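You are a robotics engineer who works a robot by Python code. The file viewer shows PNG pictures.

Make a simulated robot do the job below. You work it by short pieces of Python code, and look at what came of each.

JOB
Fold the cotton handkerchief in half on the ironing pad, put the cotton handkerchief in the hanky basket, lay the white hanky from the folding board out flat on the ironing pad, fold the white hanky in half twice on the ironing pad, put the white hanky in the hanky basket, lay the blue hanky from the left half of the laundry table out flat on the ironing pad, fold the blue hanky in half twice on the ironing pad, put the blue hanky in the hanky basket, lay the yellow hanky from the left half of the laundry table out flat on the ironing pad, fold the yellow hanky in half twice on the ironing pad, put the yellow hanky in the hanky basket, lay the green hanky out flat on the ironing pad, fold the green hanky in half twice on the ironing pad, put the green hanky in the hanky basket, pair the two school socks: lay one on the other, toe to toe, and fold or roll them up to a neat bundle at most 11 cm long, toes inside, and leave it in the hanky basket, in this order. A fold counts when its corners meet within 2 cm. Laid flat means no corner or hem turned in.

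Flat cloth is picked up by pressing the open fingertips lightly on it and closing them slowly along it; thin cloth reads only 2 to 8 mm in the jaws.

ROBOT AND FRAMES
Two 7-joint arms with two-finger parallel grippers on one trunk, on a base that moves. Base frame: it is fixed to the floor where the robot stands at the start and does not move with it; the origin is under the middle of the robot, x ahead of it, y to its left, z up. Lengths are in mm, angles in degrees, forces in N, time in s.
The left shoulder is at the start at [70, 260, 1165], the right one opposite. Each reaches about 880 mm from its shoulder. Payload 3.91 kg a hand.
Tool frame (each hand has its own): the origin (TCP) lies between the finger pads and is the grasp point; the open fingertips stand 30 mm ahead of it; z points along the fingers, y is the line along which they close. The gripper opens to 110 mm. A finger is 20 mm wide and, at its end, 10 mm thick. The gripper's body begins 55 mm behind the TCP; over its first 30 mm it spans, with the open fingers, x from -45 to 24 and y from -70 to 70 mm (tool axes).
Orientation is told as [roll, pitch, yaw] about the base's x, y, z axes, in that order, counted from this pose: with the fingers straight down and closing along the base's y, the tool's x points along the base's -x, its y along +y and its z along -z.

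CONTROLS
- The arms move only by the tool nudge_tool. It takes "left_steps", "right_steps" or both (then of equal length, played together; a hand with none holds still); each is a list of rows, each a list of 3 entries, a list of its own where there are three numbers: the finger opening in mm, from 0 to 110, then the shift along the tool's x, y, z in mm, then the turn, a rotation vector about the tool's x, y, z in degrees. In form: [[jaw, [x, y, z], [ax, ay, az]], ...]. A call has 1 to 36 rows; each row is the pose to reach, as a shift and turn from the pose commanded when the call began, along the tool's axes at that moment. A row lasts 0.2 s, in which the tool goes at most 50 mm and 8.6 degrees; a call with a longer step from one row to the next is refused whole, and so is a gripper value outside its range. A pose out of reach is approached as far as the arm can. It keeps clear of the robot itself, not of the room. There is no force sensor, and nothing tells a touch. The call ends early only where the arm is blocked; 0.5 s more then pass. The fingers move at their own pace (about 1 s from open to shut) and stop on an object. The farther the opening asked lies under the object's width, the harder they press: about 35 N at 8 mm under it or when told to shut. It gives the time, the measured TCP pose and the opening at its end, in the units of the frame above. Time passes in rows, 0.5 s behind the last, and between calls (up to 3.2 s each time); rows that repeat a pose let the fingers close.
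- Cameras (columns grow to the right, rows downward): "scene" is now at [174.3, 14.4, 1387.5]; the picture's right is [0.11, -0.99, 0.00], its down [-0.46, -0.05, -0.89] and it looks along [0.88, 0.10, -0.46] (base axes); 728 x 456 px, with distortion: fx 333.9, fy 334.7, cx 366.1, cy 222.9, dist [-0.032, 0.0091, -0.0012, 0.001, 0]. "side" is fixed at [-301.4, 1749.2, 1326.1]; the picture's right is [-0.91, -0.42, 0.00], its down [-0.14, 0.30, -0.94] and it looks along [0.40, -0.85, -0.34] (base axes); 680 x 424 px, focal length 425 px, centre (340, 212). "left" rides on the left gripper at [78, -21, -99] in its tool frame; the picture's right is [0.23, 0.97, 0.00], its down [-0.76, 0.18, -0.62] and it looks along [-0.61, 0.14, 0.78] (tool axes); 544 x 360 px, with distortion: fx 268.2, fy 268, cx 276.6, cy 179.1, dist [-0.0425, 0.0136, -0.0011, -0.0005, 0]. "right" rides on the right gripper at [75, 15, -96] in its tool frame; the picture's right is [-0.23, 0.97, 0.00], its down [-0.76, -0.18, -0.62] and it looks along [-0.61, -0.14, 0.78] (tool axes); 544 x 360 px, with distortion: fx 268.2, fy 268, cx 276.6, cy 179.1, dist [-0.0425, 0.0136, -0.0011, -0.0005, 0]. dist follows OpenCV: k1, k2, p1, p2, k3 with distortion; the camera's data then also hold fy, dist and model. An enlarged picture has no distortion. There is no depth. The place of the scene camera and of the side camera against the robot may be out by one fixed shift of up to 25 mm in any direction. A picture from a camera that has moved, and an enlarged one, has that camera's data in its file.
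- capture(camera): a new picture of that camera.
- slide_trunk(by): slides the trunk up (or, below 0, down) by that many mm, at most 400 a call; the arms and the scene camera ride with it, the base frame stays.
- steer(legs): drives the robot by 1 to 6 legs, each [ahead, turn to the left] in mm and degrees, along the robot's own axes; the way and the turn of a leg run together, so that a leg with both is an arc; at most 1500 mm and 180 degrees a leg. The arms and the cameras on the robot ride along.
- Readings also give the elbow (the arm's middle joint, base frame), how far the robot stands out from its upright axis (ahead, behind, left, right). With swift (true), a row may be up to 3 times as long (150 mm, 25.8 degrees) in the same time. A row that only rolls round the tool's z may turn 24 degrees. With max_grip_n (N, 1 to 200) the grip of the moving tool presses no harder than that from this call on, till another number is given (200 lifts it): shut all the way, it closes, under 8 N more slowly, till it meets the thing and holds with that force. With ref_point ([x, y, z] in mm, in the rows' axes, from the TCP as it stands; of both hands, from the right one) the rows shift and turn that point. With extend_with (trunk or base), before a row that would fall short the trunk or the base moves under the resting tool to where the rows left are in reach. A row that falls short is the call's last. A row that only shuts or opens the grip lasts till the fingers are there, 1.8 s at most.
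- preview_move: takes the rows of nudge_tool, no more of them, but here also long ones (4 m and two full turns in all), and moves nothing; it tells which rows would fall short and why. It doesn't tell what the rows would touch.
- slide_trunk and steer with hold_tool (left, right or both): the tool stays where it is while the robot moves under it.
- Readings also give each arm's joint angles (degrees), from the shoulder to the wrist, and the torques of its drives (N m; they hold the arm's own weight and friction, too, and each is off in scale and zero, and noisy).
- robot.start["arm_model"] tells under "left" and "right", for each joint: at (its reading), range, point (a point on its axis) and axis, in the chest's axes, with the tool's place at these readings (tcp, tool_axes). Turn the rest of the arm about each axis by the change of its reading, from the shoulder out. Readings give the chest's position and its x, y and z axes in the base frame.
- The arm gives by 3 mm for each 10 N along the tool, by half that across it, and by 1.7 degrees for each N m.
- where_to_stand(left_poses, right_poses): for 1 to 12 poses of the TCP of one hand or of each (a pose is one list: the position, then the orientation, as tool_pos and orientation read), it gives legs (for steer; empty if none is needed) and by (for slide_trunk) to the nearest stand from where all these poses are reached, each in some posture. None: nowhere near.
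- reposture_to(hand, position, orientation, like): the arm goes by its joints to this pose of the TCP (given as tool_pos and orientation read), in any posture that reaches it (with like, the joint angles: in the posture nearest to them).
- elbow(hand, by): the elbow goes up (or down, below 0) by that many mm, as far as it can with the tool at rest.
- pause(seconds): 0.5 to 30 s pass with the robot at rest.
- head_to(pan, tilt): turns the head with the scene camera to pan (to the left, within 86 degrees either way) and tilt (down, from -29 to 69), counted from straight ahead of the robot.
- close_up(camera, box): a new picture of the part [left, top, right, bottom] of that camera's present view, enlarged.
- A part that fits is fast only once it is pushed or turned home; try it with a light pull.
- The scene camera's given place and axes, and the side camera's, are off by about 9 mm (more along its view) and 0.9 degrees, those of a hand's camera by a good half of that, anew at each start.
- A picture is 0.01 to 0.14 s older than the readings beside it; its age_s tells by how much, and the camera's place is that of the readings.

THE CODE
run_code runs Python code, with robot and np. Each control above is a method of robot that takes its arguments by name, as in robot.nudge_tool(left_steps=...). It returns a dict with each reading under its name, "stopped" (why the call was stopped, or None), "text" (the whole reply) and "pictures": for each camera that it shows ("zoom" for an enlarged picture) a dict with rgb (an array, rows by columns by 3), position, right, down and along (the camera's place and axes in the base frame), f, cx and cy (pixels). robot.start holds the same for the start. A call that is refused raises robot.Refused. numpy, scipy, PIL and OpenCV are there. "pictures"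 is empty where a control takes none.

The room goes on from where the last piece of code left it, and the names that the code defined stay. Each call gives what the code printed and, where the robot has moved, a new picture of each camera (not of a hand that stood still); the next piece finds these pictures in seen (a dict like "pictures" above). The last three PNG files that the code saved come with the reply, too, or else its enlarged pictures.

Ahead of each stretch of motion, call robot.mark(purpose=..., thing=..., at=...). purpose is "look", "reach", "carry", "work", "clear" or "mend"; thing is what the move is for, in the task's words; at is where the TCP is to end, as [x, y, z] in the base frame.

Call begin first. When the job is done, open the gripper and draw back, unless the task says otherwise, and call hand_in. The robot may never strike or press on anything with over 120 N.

Request:
begin()

```text
The code runs in /workdir/runs/start0.
t: 0.0
left_tool_pos: [567.4, 296.1, 1166.8]
left_orientation: [0.0, 0.0, -0.1]
left_finger_gap: 110.0
left_joint angles: [136.0, 22.4, -129.4, 77.5, -83.7, 44.3, 132.5]
left_joint torques: [22.35, -3.51, 5.98, -3.06, -0.17, -0.05, 0.05]
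left_elbow: [334.0, 382.0, 1409.0]
right_tool_pos: [373.3, -100.9, 1113.1]
right_orientation: [0.1, 0.0, 0.0]
right_finger_gap: 110.0
right_joint angles: [123.1, 17.9, -83.7, 125.3, -83.6, 35.0, -158.8]
right_joint torques: [16.71, 0.31, 5.52, -4.25, 0.1, 0.02, -0.04]
right_elbow: [378.0, -347.0, 1370.0]
trunk travel left (down, up): [-675.0, 265.0]
robot x, y, heading: [-4.0, 0.7, 0.2]
stands out: [620.0, 280.0, 470.0, 410.0]
chest position: [0.2, 0.1, 1164.9]
chest axes: [[1.0, 0.0, -0.0002], [0.0, 1.0, -0.0001], [0.0002, 0.0001, 1.0]]
head pan, tilt: [6.6, 27.5]
at 0 s; pictures: scene, right, left, side
```

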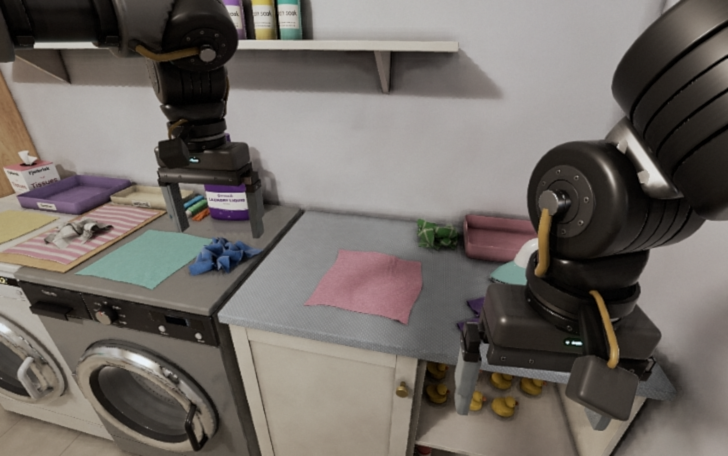

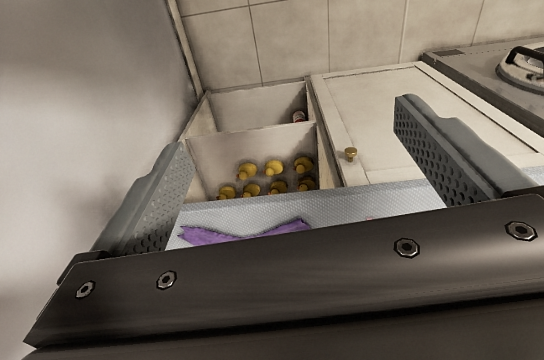

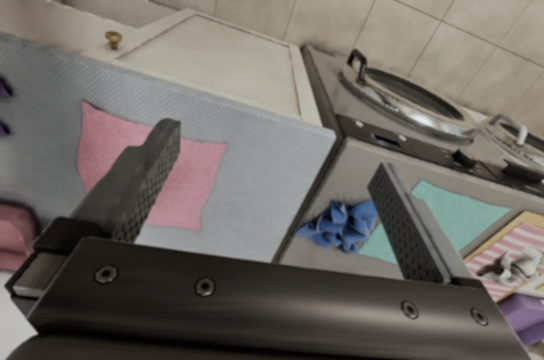

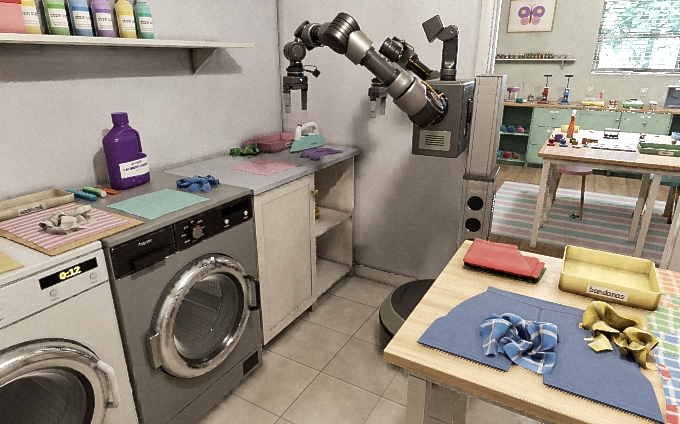

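```python
import numpy as np, cv2
from PIL import Image
print(robot.start.keys())
print(robot.start['text'][:3000])
for k,v in robot.start['pictures'].items():
    print(k, {a:(b if a!='rgb' else b.shape) for a,b in v.items()})
print(robot.start['arm_model'])
r=robot.close_up(camera='scene', box=[280,180,560,360])
r=robot.close_up(camera='scene', box=[0,130,280,310])
r=robot.close_up(camera='side', box=[380,230,680,424])
```

```text
dict_keys(['stopped', 'text', 't', 'left_tool_pos', 'left_orientation', 'left_finger_gap', 'left_joint angles', 'left_joint torques', 'left_elbow', 'right_tool_pos', 'right_orientation', 'right_finger_gap', 'right_joint angles', 'right_joint torques', 'right_elbow', 'trunk travel left (down, up)', 'robot x, y, heading', 'stands out', 'chest position', 'chest axes', 'head pan, tilt', 'pictures', 'arm_model'])
t: 0.0
left_tool_pos: [567.4, 296.1, 1166.8]
left_orientation: [0.0, 0.0, -0.1]
left_finger_gap: 110.0
left_joint angles: [136.0, 22.4, -129.4, 77.5, -83.7, 44.3, 132.5]
left_joint torques: [22.35, -3.51, 5.98, -3.06, -0.17, -0.05, 0.05]
left_elbow: [334.0, 382.0, 1409.0]
right_tool_pos: [373.3, -100.9, 1113.1]
right_orientation: [0.1, 0.0, 0.0]
right_finger_gap: 110.0
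right_joint angles: [123.1, 17.9, -83.7, 125.3, -83.6, 35.0, -158.8]
right_joint torques: [16.71, 0.31, 5.52, -4.25, 0.1, 0.02, -0.04]
right_elbow: [378.0, -347.0, 1370.0]
trunk travel left (down, up): [-675.0, 265.0]
robot x, y, heading: [-4.0, 0.7, 0.2]
stands out: [620.0, 280.0, 470.0, 410.0]
chest position: [0.2, 0.1, 1164.9]
chest axes: [[1.0, 0.0, -0.0002], [0.0, 1.0, -0.0001], [0.0002, 0.0001, 1.0]]
head pan, tilt: [6.6, 27.5]
scene {'position': array([ 174.3,   14.4, 1387.5]), 'right': array([ 0.1141, -0.9935,  0.    ]), 'down': array([-0.4594, -0.0528, -0.8867]), 'along': array([ 0.8809,  0.1012, -0.4624]), 'f': 333.9, 'cx': 366.1, 'cy': 222.9, 'fy': 334.7, 'dist': array([-0.032 ,  0.0091, -0.0012,  0.001 ,  0.    ]), 'model': 'radial', 'age_s': 0.016, 'rgb': (456, 728, 3)}
right {'position': array([ 298.5,  -86. , 1209.2]), 'right': array([2.282e-01, 9.736e-01, 1.000e-04]), 'down': array([ 0.7612, -0.1786,  0.6235]), 'along': array([ 0.607 , -0.1422, -0.7818]), 'f': 268.2, 'cx': 276.6, 'cy': 179.1, 'fy': 268.0, 'dist': array([-0.0425,  0.0136, -0.0011, -0.0005,  0.    ]), 'model': 'radial', 'age_s': 0.019, 'rgb': (360, 544, 3)}
left {'position': array([ 489.3,  274.2, 1266.2]), 'right': array([-2.255e-01,  9.743e-01, -1.000e-04]), 'down': array([0.7624, 0.1764, 0.6227]), 'along': array([ 0.6067,  0.1403, -0.7825]), 'f': 268.2, 'cx': 276.6, 'cy': 179.1, 'fy': 268.0, 'dist': array([-0.0425,  0.0136, -0.0011, -0.0005,  0.    ]), 'model': 'radial', 'age_s': 0.021, 'rgb': (360, 544, 3)}
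side {'position': array([-301.4, 1749.2, 1326.1]), 'right': array([-0.9069, -0.4214,  0.    ]), 'down': array([-0.1416,  0.3048, -0.9418]), 'along': array([ 0.3969, -0.8541, -0.3361]), 'f': 425.3, 'cx': 340.0, 'cy': 212.0, 'age_s': 0.104, 'rgb': (424, 680, 3)}
{'left': {'at': [135.97, 22.44, -129.36, 77.52, -83.67, 44.26, 132.49], 'range': [[-66.0, 170.0], [-23.0, 147.0], [-147.0, 147.0], [2.0, 144.0], [-84.0, 84.0], [-115.0, 115.0], [-172.0, 172.0]], 'point': [[69.8, 187.7, 0.1], [69.8, 260.1, 0.1], [142.7, 303.4, 75.6], [333.4, 382.3, 244.5], [530.4, 255.9, 247.7], [567.0, 295.8, 192.2], [567.0, 295.9, 137.2]], 'axis': [[0.0, -1.0, -0.0001], [-0.7191, 0.0, 0.695], [-0.6423, -0.3816, -0.6646], [0.3877, 0.5862, -0.7113], [-0.4843, -0.5271, -0.6983], [-0.7367, 0.6762, 0.0006], [0.0, -0.0009, 1.0]], 'slides': [False, False, False, False, False, False, False], 'tcp': [567.0, 296.0, 2.2], 'tool_axes': [[-1.0, 0.0009, 0.0], [0.0009, 1.0, 0.0009], [0.0, 0.0009, -1.0]]}, 'right': {'at': [123.12, 17.86, -83.75, 125.27, -83.64, 34.96, -158.78], 'range': [[-66.0, 170.0], [-23.0, 147.0], [-147.0, 147.0], [2.0, 144.0], [-84.0, 84.0], [-115.0, 115.0], [-172.0, 172.0]], 'point': [[69.8, -187.9, 0.1], [69.8, -260.2, 0.1], [160.3, -295.0, 59.1], [377.5, -346.9, 204.9], [331.4, -117.4, 201.8], [372.9, -101.2, 138.3], [372.9, -101.2, 83.3]], 'axis': [[0.0, -1.0, -0.0001], [0.5466, 0.0, -0.8374], [0.7971, -0.3067, 0.5202], [-0.5713, -0.1037, 0.8142], [0.7638, 0.2959, 0.5736], [-0.3618, 0.9322, 0.0009], [0.0003, 0.001, -1.0]], 'slides': [False, False, False, False, False, False, False], 'tcp': [372.9, -101.0, -51.7], 'tool_axes': [[-1.0, 0.0002, -0.0003], [0.0002, 1.0, 0.001], [0.0003, 0.001, -1.0]]}}
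at 0 s; pictures: 002_zoom.png, 003_zoom.png, 004_zoom.png
```

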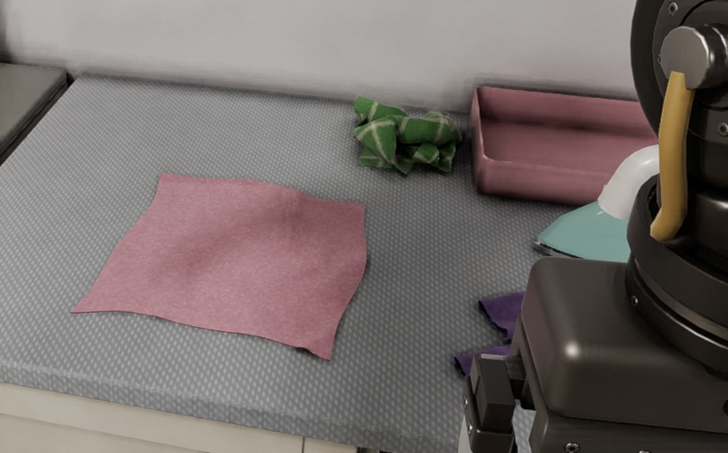

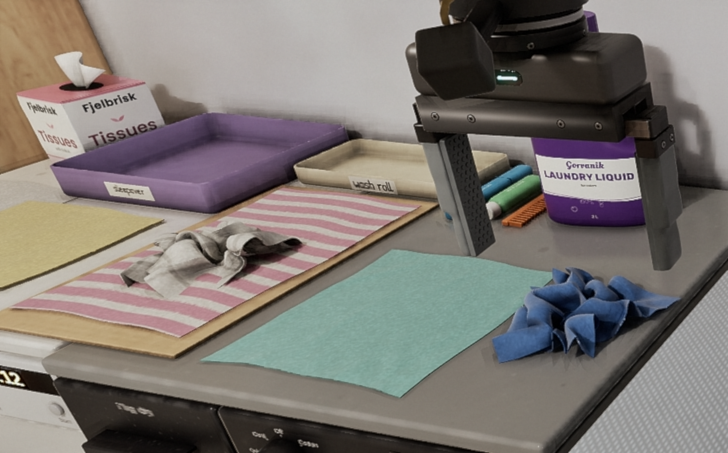

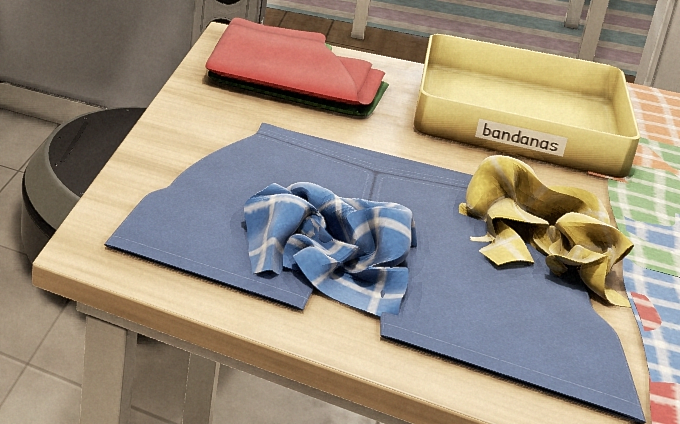

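```python
r=robot.close_up(camera='side', box=[210,110,370,210])
r=robot.close_up(camera='side', box=[0,150,260,300])
r=robot.close_up(camera='scene', box=[420,190,560,330])
```

```text
at 0 s; pictures: 005_zoom.png, 006_zoom.png, 007_zoom.png
```

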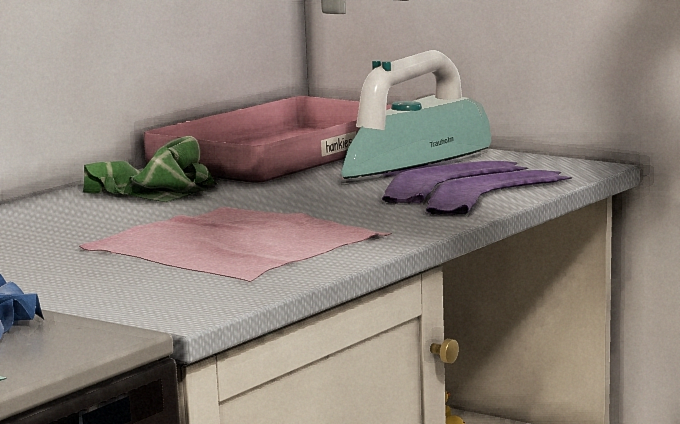

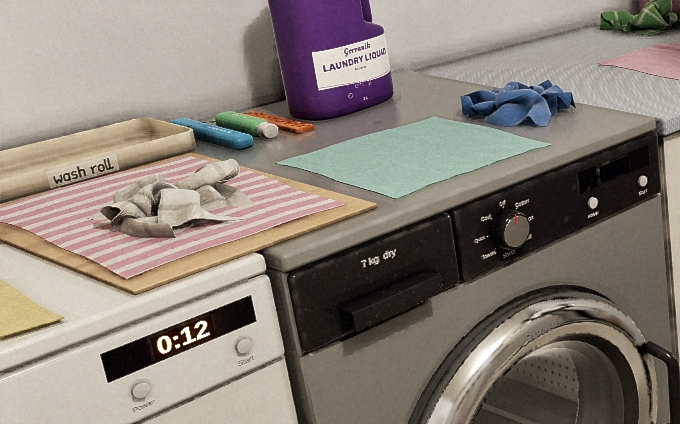

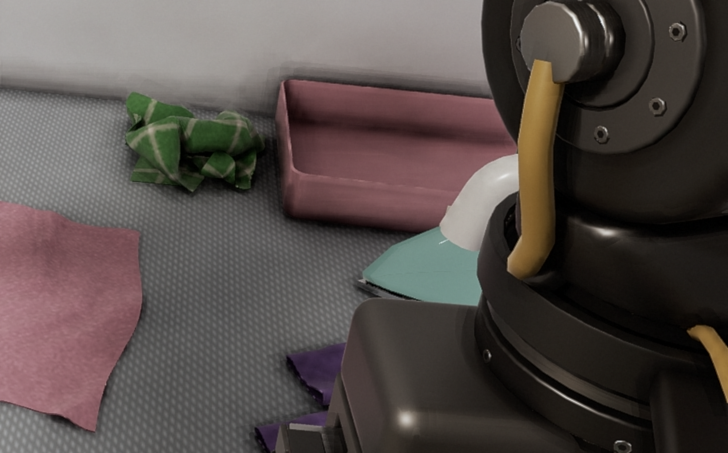

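```python
from scipy.spatial.transform import Rotation as Rot
def ray(cam,u,v):
    fx=cam['f']; fy=cam.get('fy',fx)
    if cam.get('dist') is not None and np.any(cam['dist']):
        K=np.array([[fx,0,cam['cx']],[0,fy,cam['cy']],[0,0,1.]])
        p=cv2.undistortPoints(np.array([[[u,v]]],float),K,np.array(cam['dist'],float))[0,0]
    else:
        p=((u-cam['cx'])/fx,(v-cam['cy'])/fy)
    d=cam['right']*p[0]+cam['down']*p[1]+cam['along']
    return np.array(cam['position'],float), d/np.linalg.norm(d)
def onz(cam,u,v,z):
    o,d=ray(cam,u,v); return o+d*(z-o[2])/d[2]
def proj(cam,P):
    P=np.atleast_2d(np.array(P,float))-cam['position']
    X=np.stack([P@cam['right'],P@cam['down'],P@cam['along']],1)
    x=X[:,0]/X[:,2]; y=X[:,1]/X[:,2]
    if cam.get('dist') is not None and np.any(cam['dist']):
        k1,k2,p1,p2,k3=cam['dist']; r2=x*x+y*y
        f=1+k1*r2+k2*r2*r2+k3*r2**3
        x,y=x*f+2*p1*x*y+p2*(r2+2*x*x), y*f+p1*(r2+2*y*y)+2*p2*x*y
    return np.stack([cam['cx']+cam['f']*x, cam['cy']+cam.get('fy',cam['f'])*y],1)
def tri(obs):
    A=np.zeros((3,3));b=np.zeros(3);rs=[]
    for c,u,v in obs:
        o,d=ray(c,u,v);M=np.eye(3)-np.outer(d,d);A+=M;b+=M@o;rs.append((o,M))
    p=np.linalg.solve(A,b)
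    return p.round(1),[round(float(np.linalg.norm(M@(p-o))),1) for o,M in rs]
S0=robot.start['pictures']
zs=robot.close_up(camera='scene', box=[280,220,460,340])['pictures']['zoom']
zd=robot.close_up(camera='side', box=[210,130,330,205])['pictures']['zoom']
zl=robot.close_up(camera='left', box=[50,70,350,270])['pictures']['zoom']
print({a:(b if a!='rgb' else b.shape) for a,b in zs.items()})
```

```text
{'position': array([ 174.3,   14.4, 1387.5]), 'right': array([ 0.1141, -0.9935,  0.    ]), 'down': array([-0.4594, -0.0528, -0.8867]), 'along': array([ 0.8809,  0.1012, -0.4624]), 'f': 1255.1, 'cx': 349.4, 'cy': 10.8, 'age_s': 0.016, 'rgb': (453, 728, 3)}
at 0 s; pictures: 008_zoom.png, 009_zoom.png, 010_zoom.png
```

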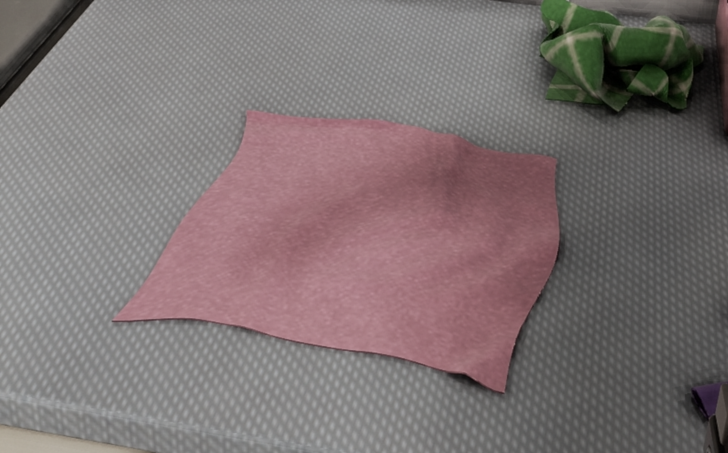

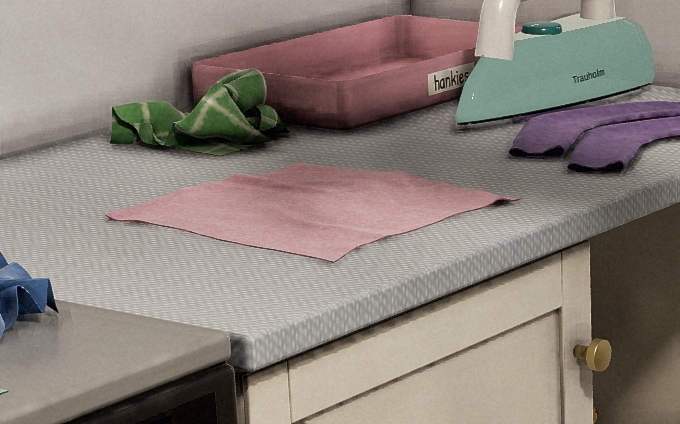

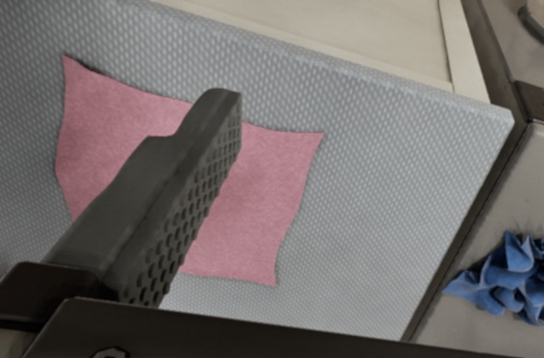

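```python
C={'NL':[(zs,112,320),(zd,334,262),(zl,325,133)],'FL':[(zs,247,111),(zd,106,215),(zl,276,286)],'NR':[(zs,505,392),(zd,520,200),(zl,63,54)],'FR':[(zs,556,158),(zd,303,163)]}
for k,o in C.items():
    print(k,tri(o))
    if len(o)==3:
        print('   sc+side',tri(o[:2]),'sc+l',tri([o[0],o[2]]),'side+l',tri(o[1:]))
for z in (840,850,860,870):
    print(z)
    for k,o in C.items():
        print('  ',k,[onz(*a,z).round(0)[:2] for a in o])
```

```text
NL (array([754. , 236.6, 848.4]), [9.4, 7.7, 8.4])
   sc+side (array([755.7, 229.8, 848.1]), [6.7, 6.7]) sc+l (array([765.4, 239.6, 840.4]), [7.5, 7.5]) side+l (array([747. , 243.2, 849.4]), [5.3, 5.3])
FL (array([1003.9,  198.8,  851.2]), [8.7, 6.5, 9.6])
   sc+side (array([1006. ,  191.5,  850.5]), [5.0, 5.0]) sc+l (array([1041.4,  202. ,  827.6]), [5.6, 5.6]) side+l (array([992.9, 208.1, 854.5]), [4.6, 4.6])
NR (array([727.2, -10.4, 844.1]), [6.5, 5.3, 6.6])
   sc+side (array([727.2, -14.5, 845.7]), [4.6, 4.6]) sc+l (array([734.8, -11.4, 838. ]), [5.4, 5.4]) side+l (array([721. ,  -2.4, 846.4]), [4.0, 4.0])
FR (array([975.3, -51.2, 847.1]), [3.4, 3.4])
840
   NL [array([774., 236.]), array([758., 219.]), array([759., 244.])]
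   FL [array([1032.,  197.]), array([1020.,  171.]), array([1018.,  207.])]
   NR [array([740., -14.]), array([730., -25.]), array([728.,  -5.])]
   FR [array([992., -52.]), array([985., -68.])]
850
   NL [array([763., 232.]), array([736., 251.]), array([752., 245.])]
   FL [array([1016.,  194.]), array([993., 203.]), array([1005.,  208.])]
   NR [array([729., -14.]), array([708.,  12.]), array([723.,   1.])]
   FR [array([977., -51.]), array([959., -31.])]
860
   NL [array([752., 228.]), array([714., 282.]), array([746., 246.])]
   FL [array([1000.,  191.]), array([966., 235.]), array([993., 210.])]
   NR [array([719., -13.]), array([687.,  48.]), array([717.,   8.])]
   FR [array([962., -49.]), array([932.,   6.])]
870
   NL [array([741., 224.]), array([693., 314.]), array([740., 247.])]
   FL [array([985., 187.]), array([939., 268.]), array([981., 211.])]
   NR [array([709., -12.]), array([666.,  85.]), array([712.,  14.])]
   FR [array([947., -48.]), array([906.,  44.])]
at 0 s; pictures: none, as the robot has not moved
```

```python
sc=S0['scene']; sd=S0['side']
for n,(u,v) in dict(padNL=(219,314),padFL=(306,210),padNR=(676,392),padmid=(420,352),green=(437,240),basketNL=(467,257),ironTip=(489,280),sock1=(467,302),sock2=(457,324),white=(80,235),blue=(225,260)).items():
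    print(n,onz(sc,u,v,848).round(0))
for n,(u,v) in dict(tabC1=(385,350),tabC2=(466,240),blue=(520,345),yellow=(618,330),tabE=(600,424)).items():
    print(n,[onz(sd,u,v,z).round(0) for z in (720,760,850,900)])
for n,(u,v) in dict(cabfloorR=(353,276),cabfloorL=(264,350),washL=(140,440),base1=(380,315),wallfloor=(410,285),leg=(420,424)).items():
    print(n,onz(sd,u,v,0).round(0))
print(robot.where_to_stand(left_poses=[[740,220,880,0,0,90],[1000,200,880,0,0,90]],right_poses=[[730,0,880,0,0,-90],[980,-40,880,0,0,-90]])['text'])
```

```text
padNL [712. 418. 848.]
padFL [1281.  370.  848.]
padNR [ 613. -494.  848.]
padmid [657. -39. 848.]
green [1111. -105.  848.]
basketNL [1021. -186.  848.]
ironTip [ 915. -227.  848.]
sock1 [ 821. -156.  848.]
sock2 [ 744. -123.  848.]
white [1005. 1069.  848.]
blue [925. 512. 848.]
tabC1 [array([-61., 994., 720.]), array([ -76., 1044.,  760.]), array([-112., 1156.,  850.]), array([-132., 1218.,  900.])]
tabC2 [array([-120.,  289.,  720.]), array([-132.,  386.,  760.]), array([-159.,  602.,  850.]), array([-174.,  723.,  900.])]
blue [array([-331.,  849.,  720.]), array([-329.,  908.,  760.]), array([-325., 1042.,  850.]), array([-322., 1116.,  900.])]
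yellow [array([-540.,  689.,  720.]), array([-524.,  759.,  760.]), array([-489.,  916.,  850.]), array([-469., 1004.,  900.])]
tabE [array([-473., 1027.,  720.]), array([-462., 1075.,  760.]), array([-436., 1182.,  850.]), array([-422., 1242.,  900.])]
cabfloorR [ 664. -530.    0.]
cabfloorL [759. 344.   0.]
washL [877. 973.   0.]
base1 [ 350. -178.    0.]
wallfloor [ 294. -572.    0.]
leg [-45. 463.   0.]
legs: [[0.0, 11.3], [382.4, 0.0], [0.0, -11.3]]
by: -100.0
at 0 s; pictures: scene, side
```

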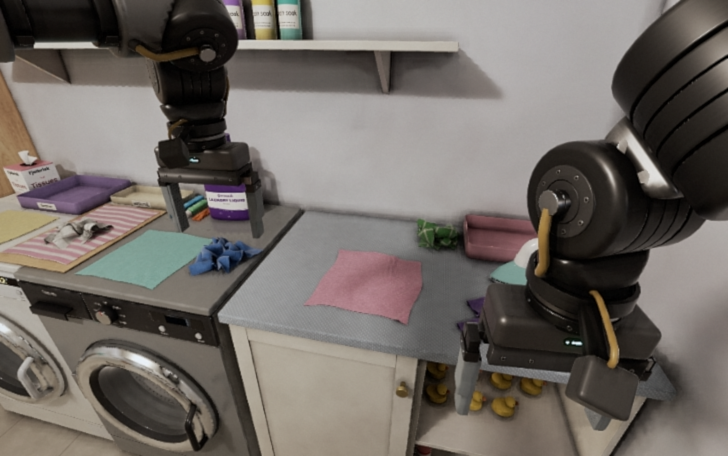

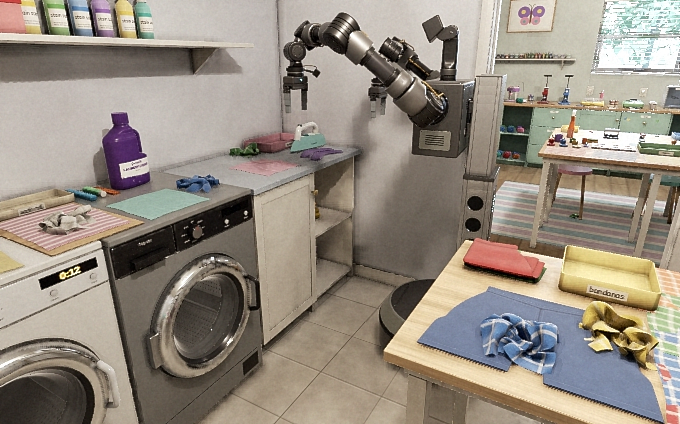

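```python
R0=np.diag([-1.,1,-1])
def Rof(rpy): return Rot.from_euler('xyz',rpy,degrees=True).as_matrix()@R0
def rpyof(R): return Rot.from_matrix(R@R0.T).as_euler('xyz',degrees=True)
def tips(r,h):
    p=np.array(r[h+'_tool_pos']);R=Rof(r[h+'_orientation']);g=r[h+'_finger_gap']/2
    return np.array([p+R@np.array([x,s*(g+t),30]) for s in(-1,1) for x in(-10,10) for t in (0,10)])
def overlay(cam,pts,name,scale=1,col=(255,0,0),labels=None):
    im=np.ascontiguousarray(cam['rgb']).copy()
    if scale!=1: im=cv2.resize(im,None,fx=scale,fy=scale,interpolation=cv2.INTER_CUBIC)
    for i,q in enumerate(proj(cam,pts)):
        q=(q+0.5)*scale-0.5
        if np.all(np.abs(q)<5000):
            cv2.circle(im,(int(round(q[0])),int(round(q[1]))),2,col,-1)
            if labels: cv2.putText(im,str(labels[i]),(int(q[0])+3,int(q[1])-3),0,0.4,col,1)
    Image.fromarray(im).save(name)
z1=robot.close_up(camera='scene', box=[150,165,280,245])['pictures']['zoom']
z2=robot.close_up(camera='scene', box=[445,330,645,455])['pictures']['zoom']
z3=robot.close_up(camera='side', box=[275,55,405,135])['pictures']['zoom']
overlay(z1,tips(robot.start,'left'),'a.png'); overlay(z2,tips(robot.start,'right'),'b.png')
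overlay(z3,np.vstack([tips(robot.start,'right'),tips(robot.start,'left')]),'c.png')
print(proj(z1,tips(robot.start,'left')).round(1),proj(z2,tips(robot.start,'right')).round(1))
```

```text
[[537.1 417.9]
 [572.5 420.1]
 [503.6 456.6]
 [540.4 459. ]
 [156.5 394.5]
 [122.8 392.4]
 [110.1 431.5]
 [ 75.2 429.2]] [[457.1 315.9]
 [497.  320.2]
 [492.1 394.4]
 [534.6 399.3]
 [ 34.6 270.3]
 [ -2.4 266.3]
 [ 43.6 343.3]
 [  4.5 338.8]]
at 0 s; pictures: a.png, b.png, c.png
```

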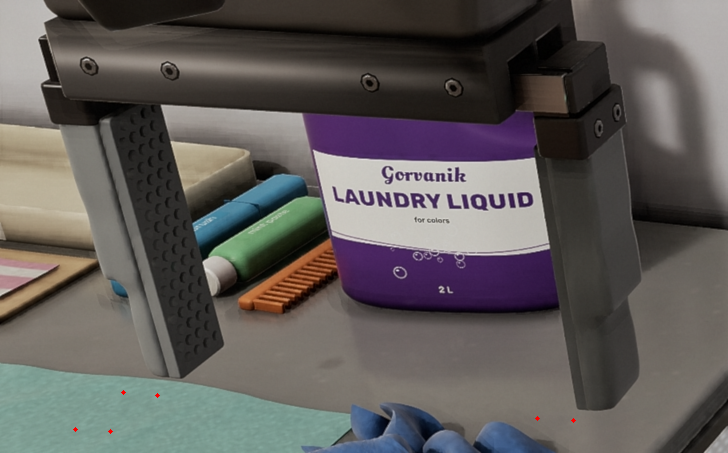

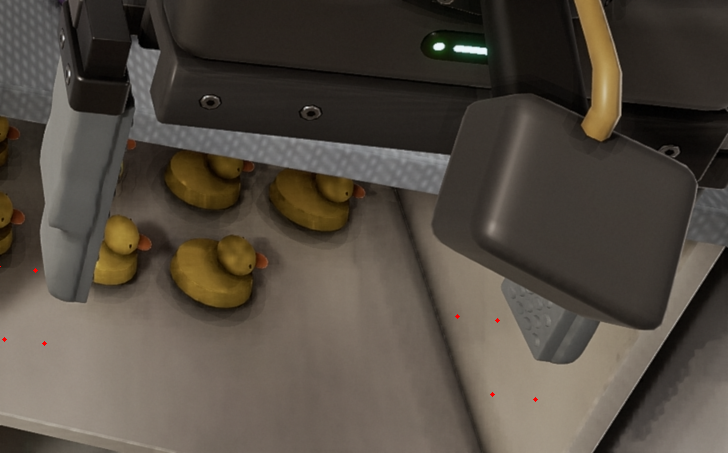

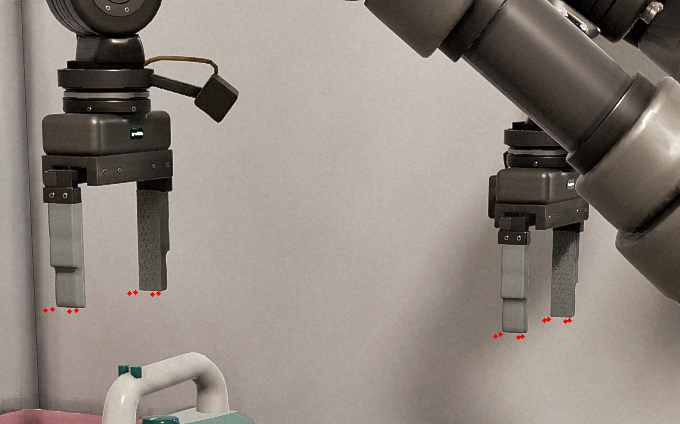

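```python
z4=robot.close_up(camera='left', box=[130,100,430,300])['pictures']['zoom']
z5=robot.close_up(camera='right', box=[140,60,470,280])['pictures']['zoom']
overlay(z4,tips(robot.start,'left'),'a.png',2); overlay(z5,tips(robot.start,'right'),'b.png',2)
print(proj(z4,tips(robot.start,'left')).round(1)*2,proj(z5,tips(robot.start,'right')).round(1)*2)
```

```text
[[203.6 160.4]
 [138.8 148. ]
 [205.8  45.6]
 [135.2  31. ]
 [844.  283. ]
 [896.2 293. ]
 [896.6 189.6]
 [952.6 201.2]] [[190.  378.4]
 [141.  387.8]
 [142.4 290. ]
 [ 90.  301. ]
 [794.  262.2]
 [855.6 250.2]
 [796.2 152.4]
 [863.6 138.4]]
at 0 s; pictures: a.png, b.png
```

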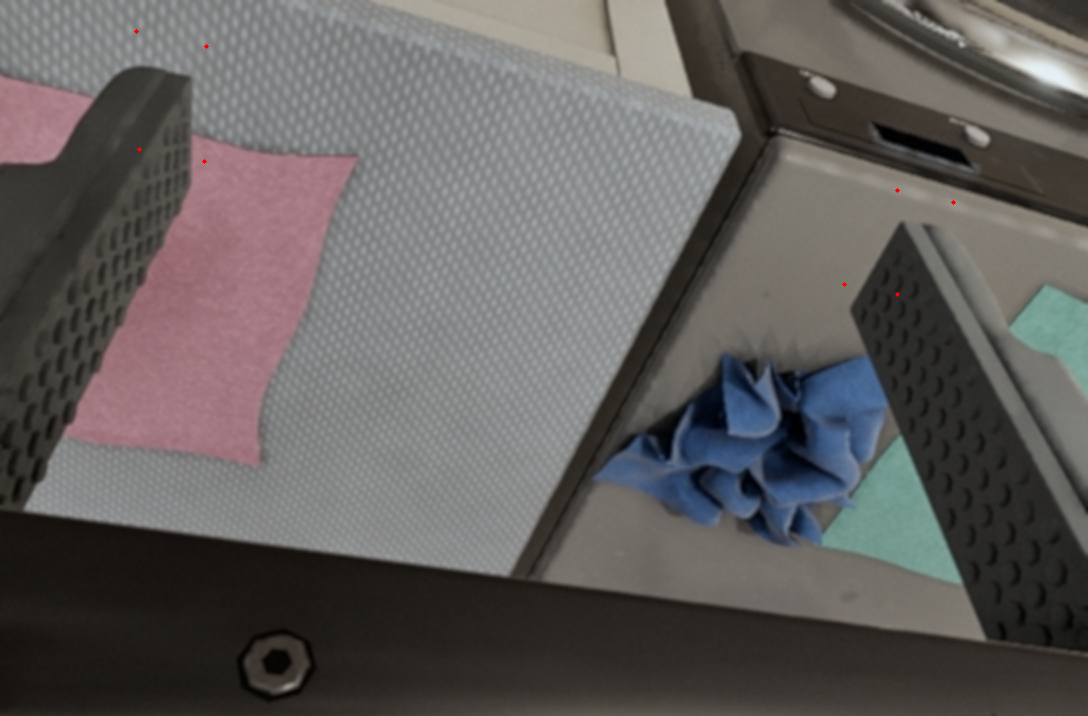

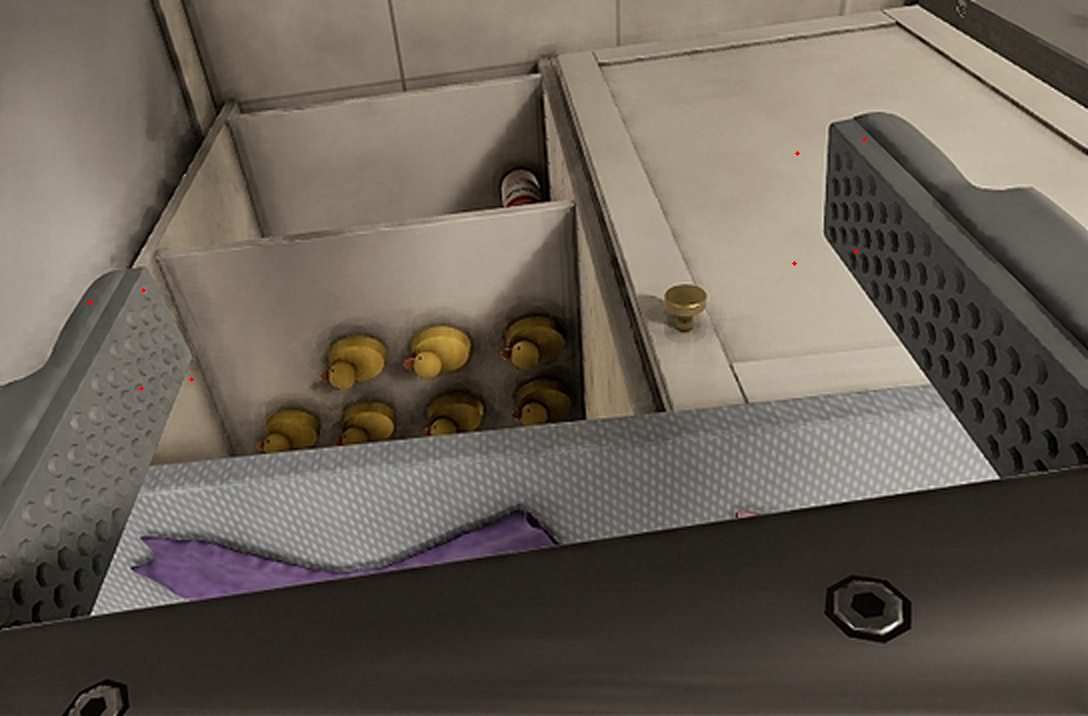

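```python
from scipy.optimize import least_squares
CAL={k:np.zeros(6) for k in('scene','side','left','right')}
def corr(cam,name,p=None):
    p=CAL[name] if p is None else p
    A=np.stack([cam['right'],cam['down'],cam['along']],1)
    U,_,Vt=np.linalg.svd(A);A=U@Vt
    B=A@Rot.from_rotvec(np.radians(p[:3])).as_matrix()
    c=dict(cam); c['position']=np.array(cam['position'])+A@p[3:6]
    c['right'],c['down'],c['along']=B[:,0],B[:,1],B[:,2]
    return c
OBS=[]  # name, cam, u, v, id or xyz, sigma px
def addk(name,cam,u,v,P,s=1.5): OBS.append((name,cam,u,v,np.array(P,float),s))
def addf(name,cam,u,v,pid,s=1.5): OBS.append((name,cam,u,v,pid,s))
tl=tips(robot.start,'left'); tr=tips(robot.start,'right')
for i,(u,v) in {2:(577,409),4:(224,343),6:(178,378)}.items(): addk('scene',z1,u,v,tl[i],3)
for i,(u,v) in {0:(502,288),2:(537,360),6:(87,302)}.items(): addk('scene',z2,u,v,tr[i],3)
for i,(u,v) in {0:(191,186),2:(191,76),4:(851,309),6:(903,222)}.items(): addk('left',z4,u/2-.25,v/2-.25,tl[i],1.5)
for i,(u,v) in {0:(192,357),2:(144,267),4:(825,234),6:(829,124)}.items(): addk('right',z5,u/2-.25,v/2-.25,tr[i],1.5)
for i,(u,v) in {0:(139,290),2:(163,291),5:(57,306),7:(81,308)}.items(): addk('side',z3,u,v,tl[i],2)
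for i,(u,v) in {0:(551,316),2:(572,317),5:(503,332),7:(524,333)}.items(): addk('side',z3,u,v,tr[i],2)
nm={id(zs):'scene',id(zd):'side',id(zl):'left'}
for k,o in C.items():
    for c,u,v in o: addf(nm[id(c)],c,u,v,'pink'+k,1.5)
za=robot.close_up(camera='scene', box=[330,340,530,455])['pictures']['zoom']
zb=robot.close_up(camera='scene', box=[60,210,280,350])['pictures']['zoom']
zc=robot.close_up(camera='side', box=[95,165,275,275])['pictures']['zoom']
```

```text
at 0 s; pictures: 018_zoom.png, 019_zoom.png, 020_zoom.png
```

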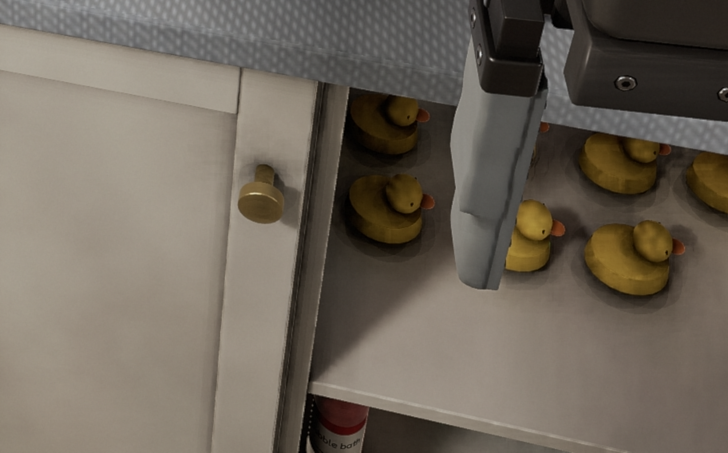

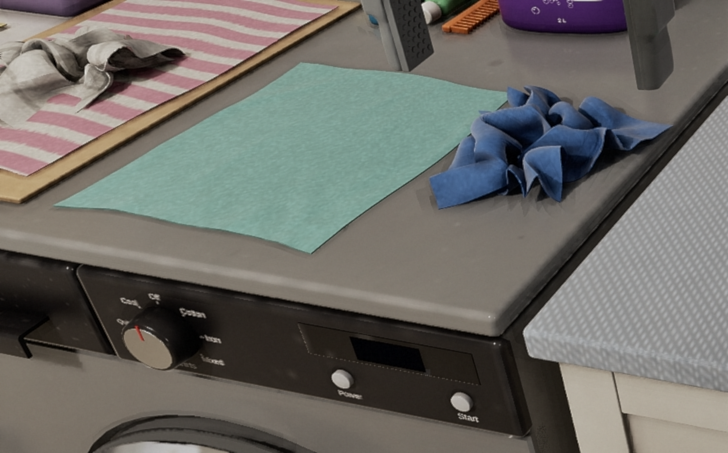

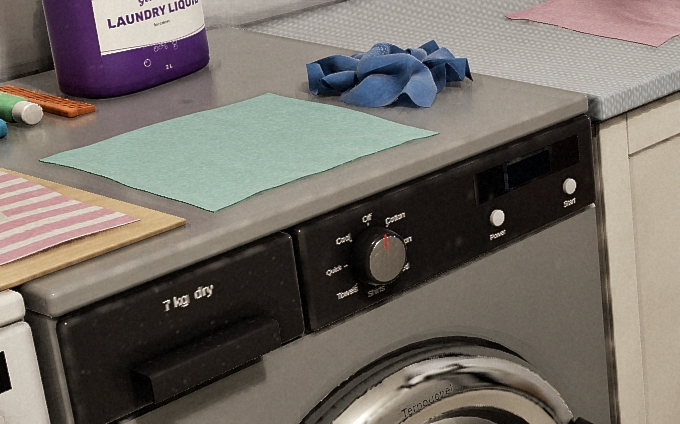

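```python
ze=robot.close_up(camera='left', box=[290,100,544,280])['pictures']['zoom']
zf=robot.close_up(camera='left', box=[0,0,240,160])['pictures']['zoom']
```

```text
at 0 s; pictures: 021_zoom.png, 022_zoom.png
```

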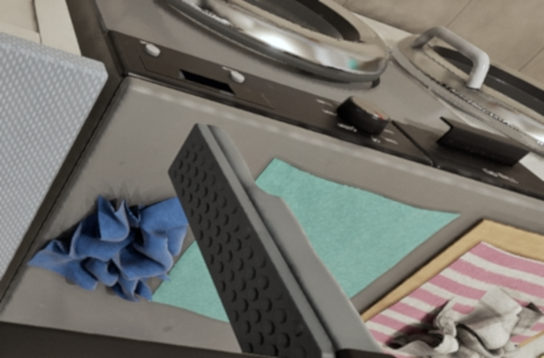

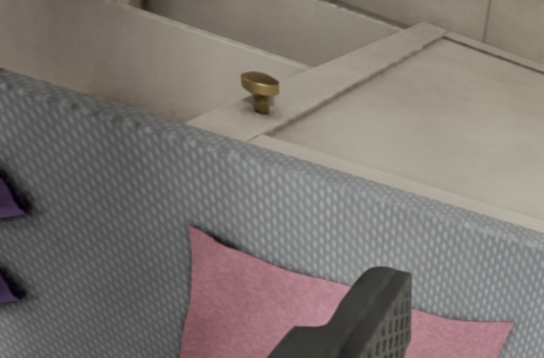

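```python
addf('scene',za,260,206,'knob');addf('side',zd,600,355,'knob');addf('left',zf,260,78,'knob');addf('right',z5,685/2,296/2,'knob')
addf('scene',za,237,114,'doorc');addf('side',zd,561,309,'doorc',2);addf('left',zf,267,134,'doorc',2);addf('right',z5,732/2,363/2,'doorc')
addf('left',zf,445,36,'doorc2',2);addf('right',z5,600/2,65/2,'doorc2',2)
addf('scene',zb,310,253,'tealNR');addf('side',zc,439,133,'tealNR');addf('left',ze,275,157,'tealNR')
addf('scene',zb,55,205,'tealNL');addf('side',zc,214,211,'tealNL');addf('left',ze,461,213,'tealNL')
addf('scene',zb,302,63,'tealFL');addf('side',zc,41,160,'tealFL')
addf('side',zc,270,93,'tealFR');addf('left',ze,151,299,'tealFR')
addf('scene',zb,341,380,'power');addf('side',zc,498,218,'power');addf('left',ze,237,76,'power')
addf('scene',zb,460,402,'start');addf('side',zc,570,186,'start');addf('left',ze,153,49,'start')
names=['scene','side','left','right']
def fit(verbose=True):
    ids=sorted({o[4] for o in OBS if isinstance(o[4],str)})
    P0={i:tri([(corr(o[1],o[0]),o[2],o[3]) for o in OBS if isinstance(o[4],str) and o[4]==i])[0] for i in ids}
    x0=np.concatenate([CAL[n] for n in names]+[P0[i] for i in ids])
    def res(x):
        out=[]
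        for n,c,u,v,P,s in OBS:
            k=names.index(n)
            if isinstance(P,str): j=24+3*ids.index(P); P=x[j:j+3]
            out+=list((proj(corr(c,n,x[6*k:6*k+6]),P)[0]-(u,v))/s)
        for k,n in enumerate(names):
            sg=np.array([.7,.7,.7,14,14,16]) if k<2 else np.array([.45,.45,.45,4,4,5])
            out+=list(x[6*k:6*k+6]/sg)
        return np.array(out)
    r=least_squares(res,x0,loss='soft_l1')
    for k,n in enumerate(names): CAL[n]=r.x[6*k:6*k+6]
    PT={i:r.x[24+3*j:27+3*j] for j,i in enumerate(ids)}
    if verbose:
        cov=np.linalg.inv(r.jac.T@r.jac); sd_=np.sqrt(np.diag(cov))
        for k,n in enumerate(names): print(n,CAL[n].round(2),'+-',sd_[6*k:6*k+6].round(2))
        for j,i in enumerate(ids): print(i,PT[i].round(1),sd_[24+3*j:27+3*j].round(1))
        f=res(r.x); print('rms',np.sqrt(np.mean(f**2)))
        for i,o in enumerate(OBS):
            if np.hypot(*f[2*i:2*i+2])>2: print(' out',i,o[0],o[2:5],f[2*i:2*i+2].round(1))
    return PT
PT=fit()
```

```text
scene [  0.1   -0.07  -0.98 -16.02  10.5   -3.54] +- [0.24 0.22 0.13 2.29 1.91 0.84]
side [-1.100e-01 -7.000e-02  1.000e-02 -5.010e+00  3.010e+00 -1.569e+01] +- [0.22 0.2  0.2  6.56 6.88 7.03]
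left [-0.21 -0.02 -0.06  0.66 -5.37  3.96] +- [0.24 0.22 0.15 0.7  0.78 0.66]
right [ 0.06  0.32 -0.1  -3.17  3.5   5.97] +- [0.27 0.25 0.29 0.77 0.82 0.67]
doorc [678.4  18.4 752.8] [2.3 1.5 2.4]
doorc2 [683.1  19.  129.7] [ 6.6  5.  20.1]
knob [648.8   0.  709.8] [2.3 1.5 2.3]
pinkFL [1003.8  208.3  844.8] [3.2 2.  2.8]
pinkFR [975.4 -36.5 842.1] [3.6 2.1 3.1]
pinkNL [752.9 244.9 841.6] [2.1 1.4 1.8]
pinkNR [725.9  -1.4 840.2] [2.1 1.4 2.1]
power [705.3 601.9 759.3] [2.2 2.3 2. ]
start [696.1 497.7 760.2] [2.2 2.  2. ]
tealFL [1019.5  846.1  850.5] [3.3 3.6 2.6]
tealFR [990.4 601.7 852.1] [3.2 2.9 2.5]
tealNL [770.  875.4 850.2] [2.3 3.1 2. ]
tealNR [743.4 629.  850. ] [2.  2.3 1.8]
rms 0.5200750198468732
 out 0 scene (577, 409, array([ 557.30402217,  241.11753705, 1136.8       ])) [-2.  -0.3]
at 0 s; pictures: none, as the robot has not moved
```

```python
ZP=840.
sc=corr(S0['scene'],'scene'); sd=corr(S0['side'],'side')
for n,(u,v) in dict(padNL=(219,314),padFL=(306,210),padNR=(676,388),padmid=(420,348),green=(437,240),basketNL=(467,257),ironTip=(489,280),sock1=(467,302),sock2=(457,324),white=(80,235),blue=(225,260)).items():
    print(n,onz(sc,u,v,ZP).round(0))
AM=robot.start['arm_model']
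def fk(h,q,full=False):
    m=AM[h]; T=np.eye(4); pts=[];axs=[]
    for i in range(7):
        a=np.array(m['axis'][i]);a=a/np.linalg.norm(a);p=np.array(m['point'][i])
        pts.append(T[:3,:3]@p+T[:3,3]);axs.append(T[:3,:3]@a)
        R=Rot.from_rotvec(a*np.radians(q[i]-m['at'][i])).as_matrix()
        M=np.eye(4);M[:3,:3]=R;M[:3,3]=p-R@p;T=T@M
    P=T[:3,:3]@np.array(m['tcp'])+T[:3,3]; R=T[:3,:3]@np.array(m['tool_axes']).T
    return (P,R,np.array(pts),np.array(axs)) if full else (P,R)
def ik(h,P,R,q0,iters=80,margin=2):
    rg=np.array(AM[h]['range']);lo=rg[:,0]+margin;hi=rg[:,1]-margin;q=np.clip(np.array(q0,float),lo,hi)
    for it in range(iters):
        p,r,pts,axs=fk(h,q,True)
        e=np.concatenate([P-p,200*Rot.from_matrix(R@r.T).as_rotvec()])
        if np.linalg.norm(e)<0.5: break
        J=np.vstack([np.cross(axs,p-pts).T,200*axs.T])
        w=np.ones(7)
        for _ in range(3):
            Jw=J*w; dq=np.degrees(w*(Jw.T@np.linalg.solve(Jw@Jw.T+100*np.eye(6),e)))
            bad=((q<=lo+1e-6)&(dq<0))|((q>=hi-1e-6)&(dq>0))
            if not bad.any():break
            w[bad]=0
        dq*=min(1,15/max(np.abs(dq).max(),1e-9)); q=np.clip(q+dq,lo,hi)
    return q,np.linalg.norm(e)
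# reach with the tool straight down, in chest frame
for h,yaw,y in(('left',-90,120),('right',90,-120)):
  for dz in(-400,-300,-200,-100):
    q=np.array(AM[h]['at']); q[6]=40 if h=='left' else 100; out=[]
    for x in range(300,800,10):
        q2,e=ik(h,np.array([x,y,dz]),Rof([0,0,yaw]),q)
        if e<1: out.append(x);q=q2
    print(h,dz,min(out) if out else None,max(out) if out else None,q.round(0))
```

```text
padNL [697. 428. 840.]
padFL [1267.  387.  840.]
padNR [ 626. -497.  840.]
padmid [662. -28. 840.]
green [1113.  -91.  840.]
basketNL [1025. -173.  840.]
ironTip [ 918. -216.  840.]
sock1 [ 820. -145.  840.]
sock2 [ 742. -112.  840.]
white [ 969. 1061.  840.]
blue [906. 522. 840.]
left -400 300 670 [  85.   -8. -139.   32.  -55.   36.   54.]
left -300 300 690 [  97.   -8. -145.   38.  -53.   46.   59.]
left -200 330 690 [ 107.   -9. -144.   40.  -60.   53.   55.]
left -100 310 670 [ 119.   -8. -145.   47.  -62.   60.   56.]
right -400 300 670 [  82.  -10. -135.   24.  -61.   35.   47.]
right -300 300 690 [  97.   -8. -145.   38.  -53.   46.   59.]
right -200 330 690 [ 106.   -9. -144.   39.  -61.   53.   54.]
right -100 310 670 [ 118.   -8. -145.   47.  -63.   60.   55.]
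at 0 s; pictures: none, as the robot has not moved
```

```python
zz=corr(robot.close_up(camera='side', box=[330,210,530,370])['pictures']['zoom'],'side')
pts=[[280*np.cos(a),280*np.sin(a),z] for a in np.linspace(0,2*np.pi,60) for z in(30,250)]
overlay(zz,pts,'a.png')
zz2=corr(robot.close_up(camera='side', box=[225,115,365,185])['pictures']['zoom'],'side')
Image.fromarray(zz2['rgb']).save('b.png')
```

```text
at 0 s; pictures: a.png, b.png
```

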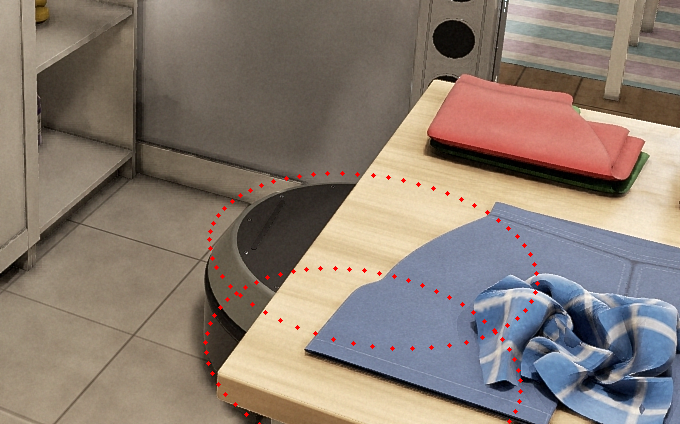

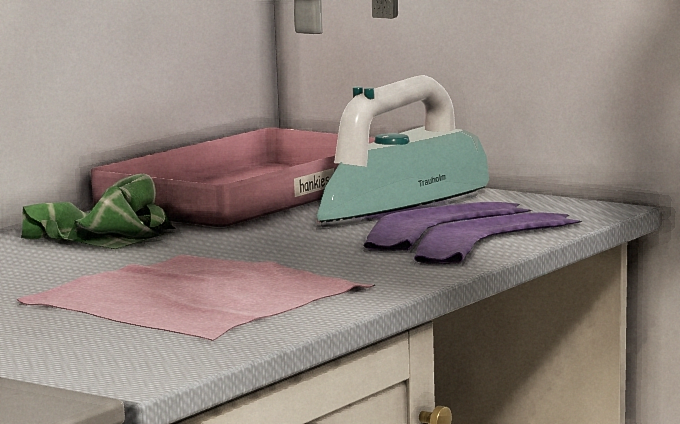

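```python
ST=robot.start
def upd(r):
    global ST
    ST=r
    if r.get('stopped'): print('STOPPED:',r['stopped'])
    return r
def base():
    p=ST['chest position'];a=ST['chest axes'][0];return np.array([p[0],p[1],np.degrees(np.arctan2(a[1],a[0]))])
def simlegs(b,legs,n=1):
    x,y,h=b;out=[]
    for d,t in legs:
        for i in range(n):
            dd,tt=d/n,np.radians(t/n);hh=np.radians(h)
            c=dd*(np.sin(tt/2)/(tt/2) if abs(tt)>1e-9 else 1)
            x+=c*np.cos(hh+tt/2);y+=c*np.sin(hh+tt/2);h+=t/n;out.append((x,y,h))
    return np.array(out)
def scurve(goal,b=None,sign=1):
    b=base() if b is None else b
    dh=goal[2]-b[2]
    f=lambda x:simlegs(b,[[x[0],x[1]],[x[0],dh-x[1]]])[-1,:2]-goal[:2]
    x=least_squares(f,[sign*np.hypot(*(np.array(goal[:2])-b[:2]))/2,0]).x
    return [[float(x[0]),float(x[1])],[float(x[0]),float(dh-x[1])]]
legs=scurve(np.array([355,50,-5.5]));print(legs)
robot.mark(purpose='reach',thing='cotton handkerchief',at=[985,190,870])
r=upd(robot.steer(legs=legs));print(r['text'])
r=upd(robot.head_to(pan=0,tilt=55));print(base())
```

```text
[[180.27116159920567, 18.75729767061183], [180.27116159920567, -24.25729767061183]]
t: 3.4
left_tool_pos: [946.6, 295.5, 1167.5]
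left_orientation: [0.0, 0.0, -5.3]
left_finger_gap: 110.0
left_joint angles: [135.9, 22.4, -129.2, 77.4, -83.9, 44.2, 132.4]
left_joint torques: [21.98, -2.57, 5.15, -3.39, -0.17, -0.16, 0.01]
left_elbow: [723.0, 402.1, 1409.0]
right_tool_pos: [717.2, -82.1, 1113.8]
right_orientation: [0.0, 0.0, -5.2]
right_finger_gap: 110.0
right_joint angles: [123.1, 17.8, -83.7, 125.2, -83.7, 35.0, -158.8]
right_joint torques: [16.85, 0.63, 5.6, -4.15, 0.11, -0.08, 0.0]
right_elbow: [700.0, -328.0, 1370.0]
trunk travel left (down, up): [-675.0, 265.0]
robot x, y, heading: [357.1, 50.2, -5.2]
stands out: [620.0, 280.0, 470.0, 410.0]
chest position: [354.8, 52.3, 1165.0]
chest axes: [[0.9959, -0.091, 0.0009], [0.091, 0.9959, -0.0005], [-0.0009, 0.0006, 1.0]]
head pan, tilt: [6.6, 27.5]
[356.          51.7         -5.22711036]
at 5 s; pictures: scene, right, left, side
```

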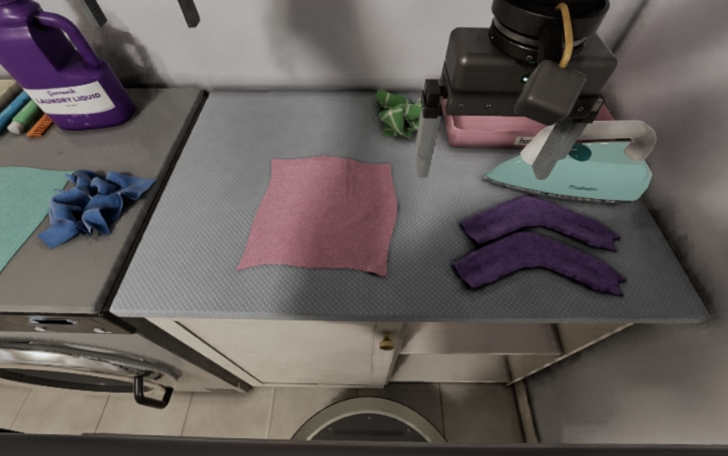

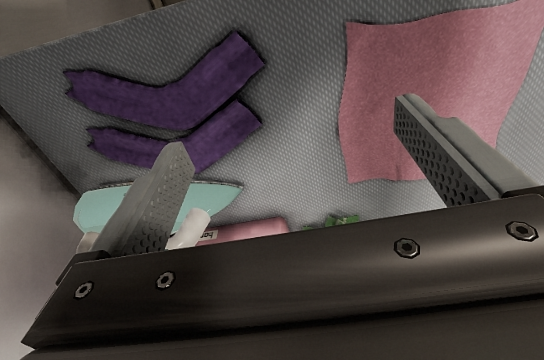

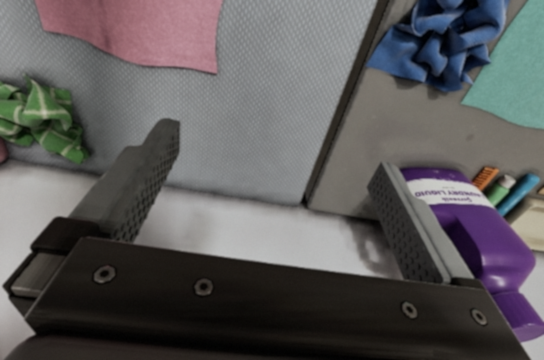

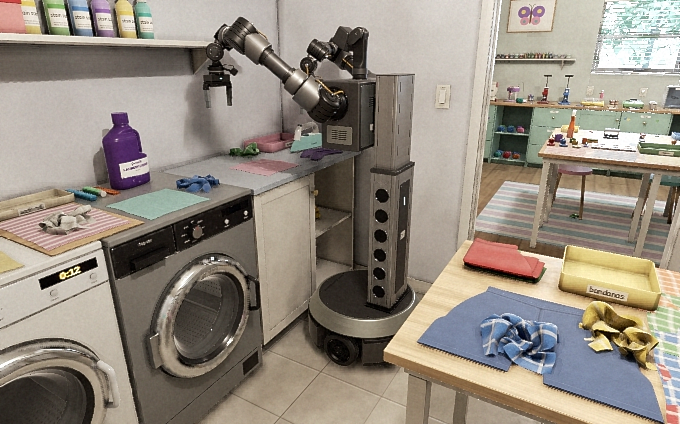

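```python
def zoom(name,box,save=None,scale=1):
    z=robot.close_up(camera=name,box=[int(b) for b in box])['pictures']['zoom']
    if save:
        im=z['rgb']
        if scale!=1: im=cv2.resize(im,None,fx=scale,fy=scale,interpolation=cv2.INTER_CUBIC)
        Image.fromarray(im).save(save)
    return z
y1=zoom('scene',[200,140,440,290]); y2=zoom('right',[270,0,544,200]); y3=zoom('left',[0,0,270,180])
for n,z in(('scene',y1),('right',y2),('left',y3)):
    print(n,proj(corr(z,n),[PT['pink'+k] for k in('NL','FL','FR','NR')]).round(1))
```

```text
scene [[110.5 395.9]
 [218.6  60.4]
 [579.1  75.8]
 [569.  412.8]]
right [[575.8 -48.2]
 [437.9 288.5]
 [173.6 327.5]
 [169.5  46.5]]
left [[ 512.1 -366.7]
 [ 436.6  149. ]
 [  88.1   58.1]
 [ -69.1 -603.4]]
at 5 s; pictures: 028_zoom.png, 029_zoom.png, 030_zoom.png
```

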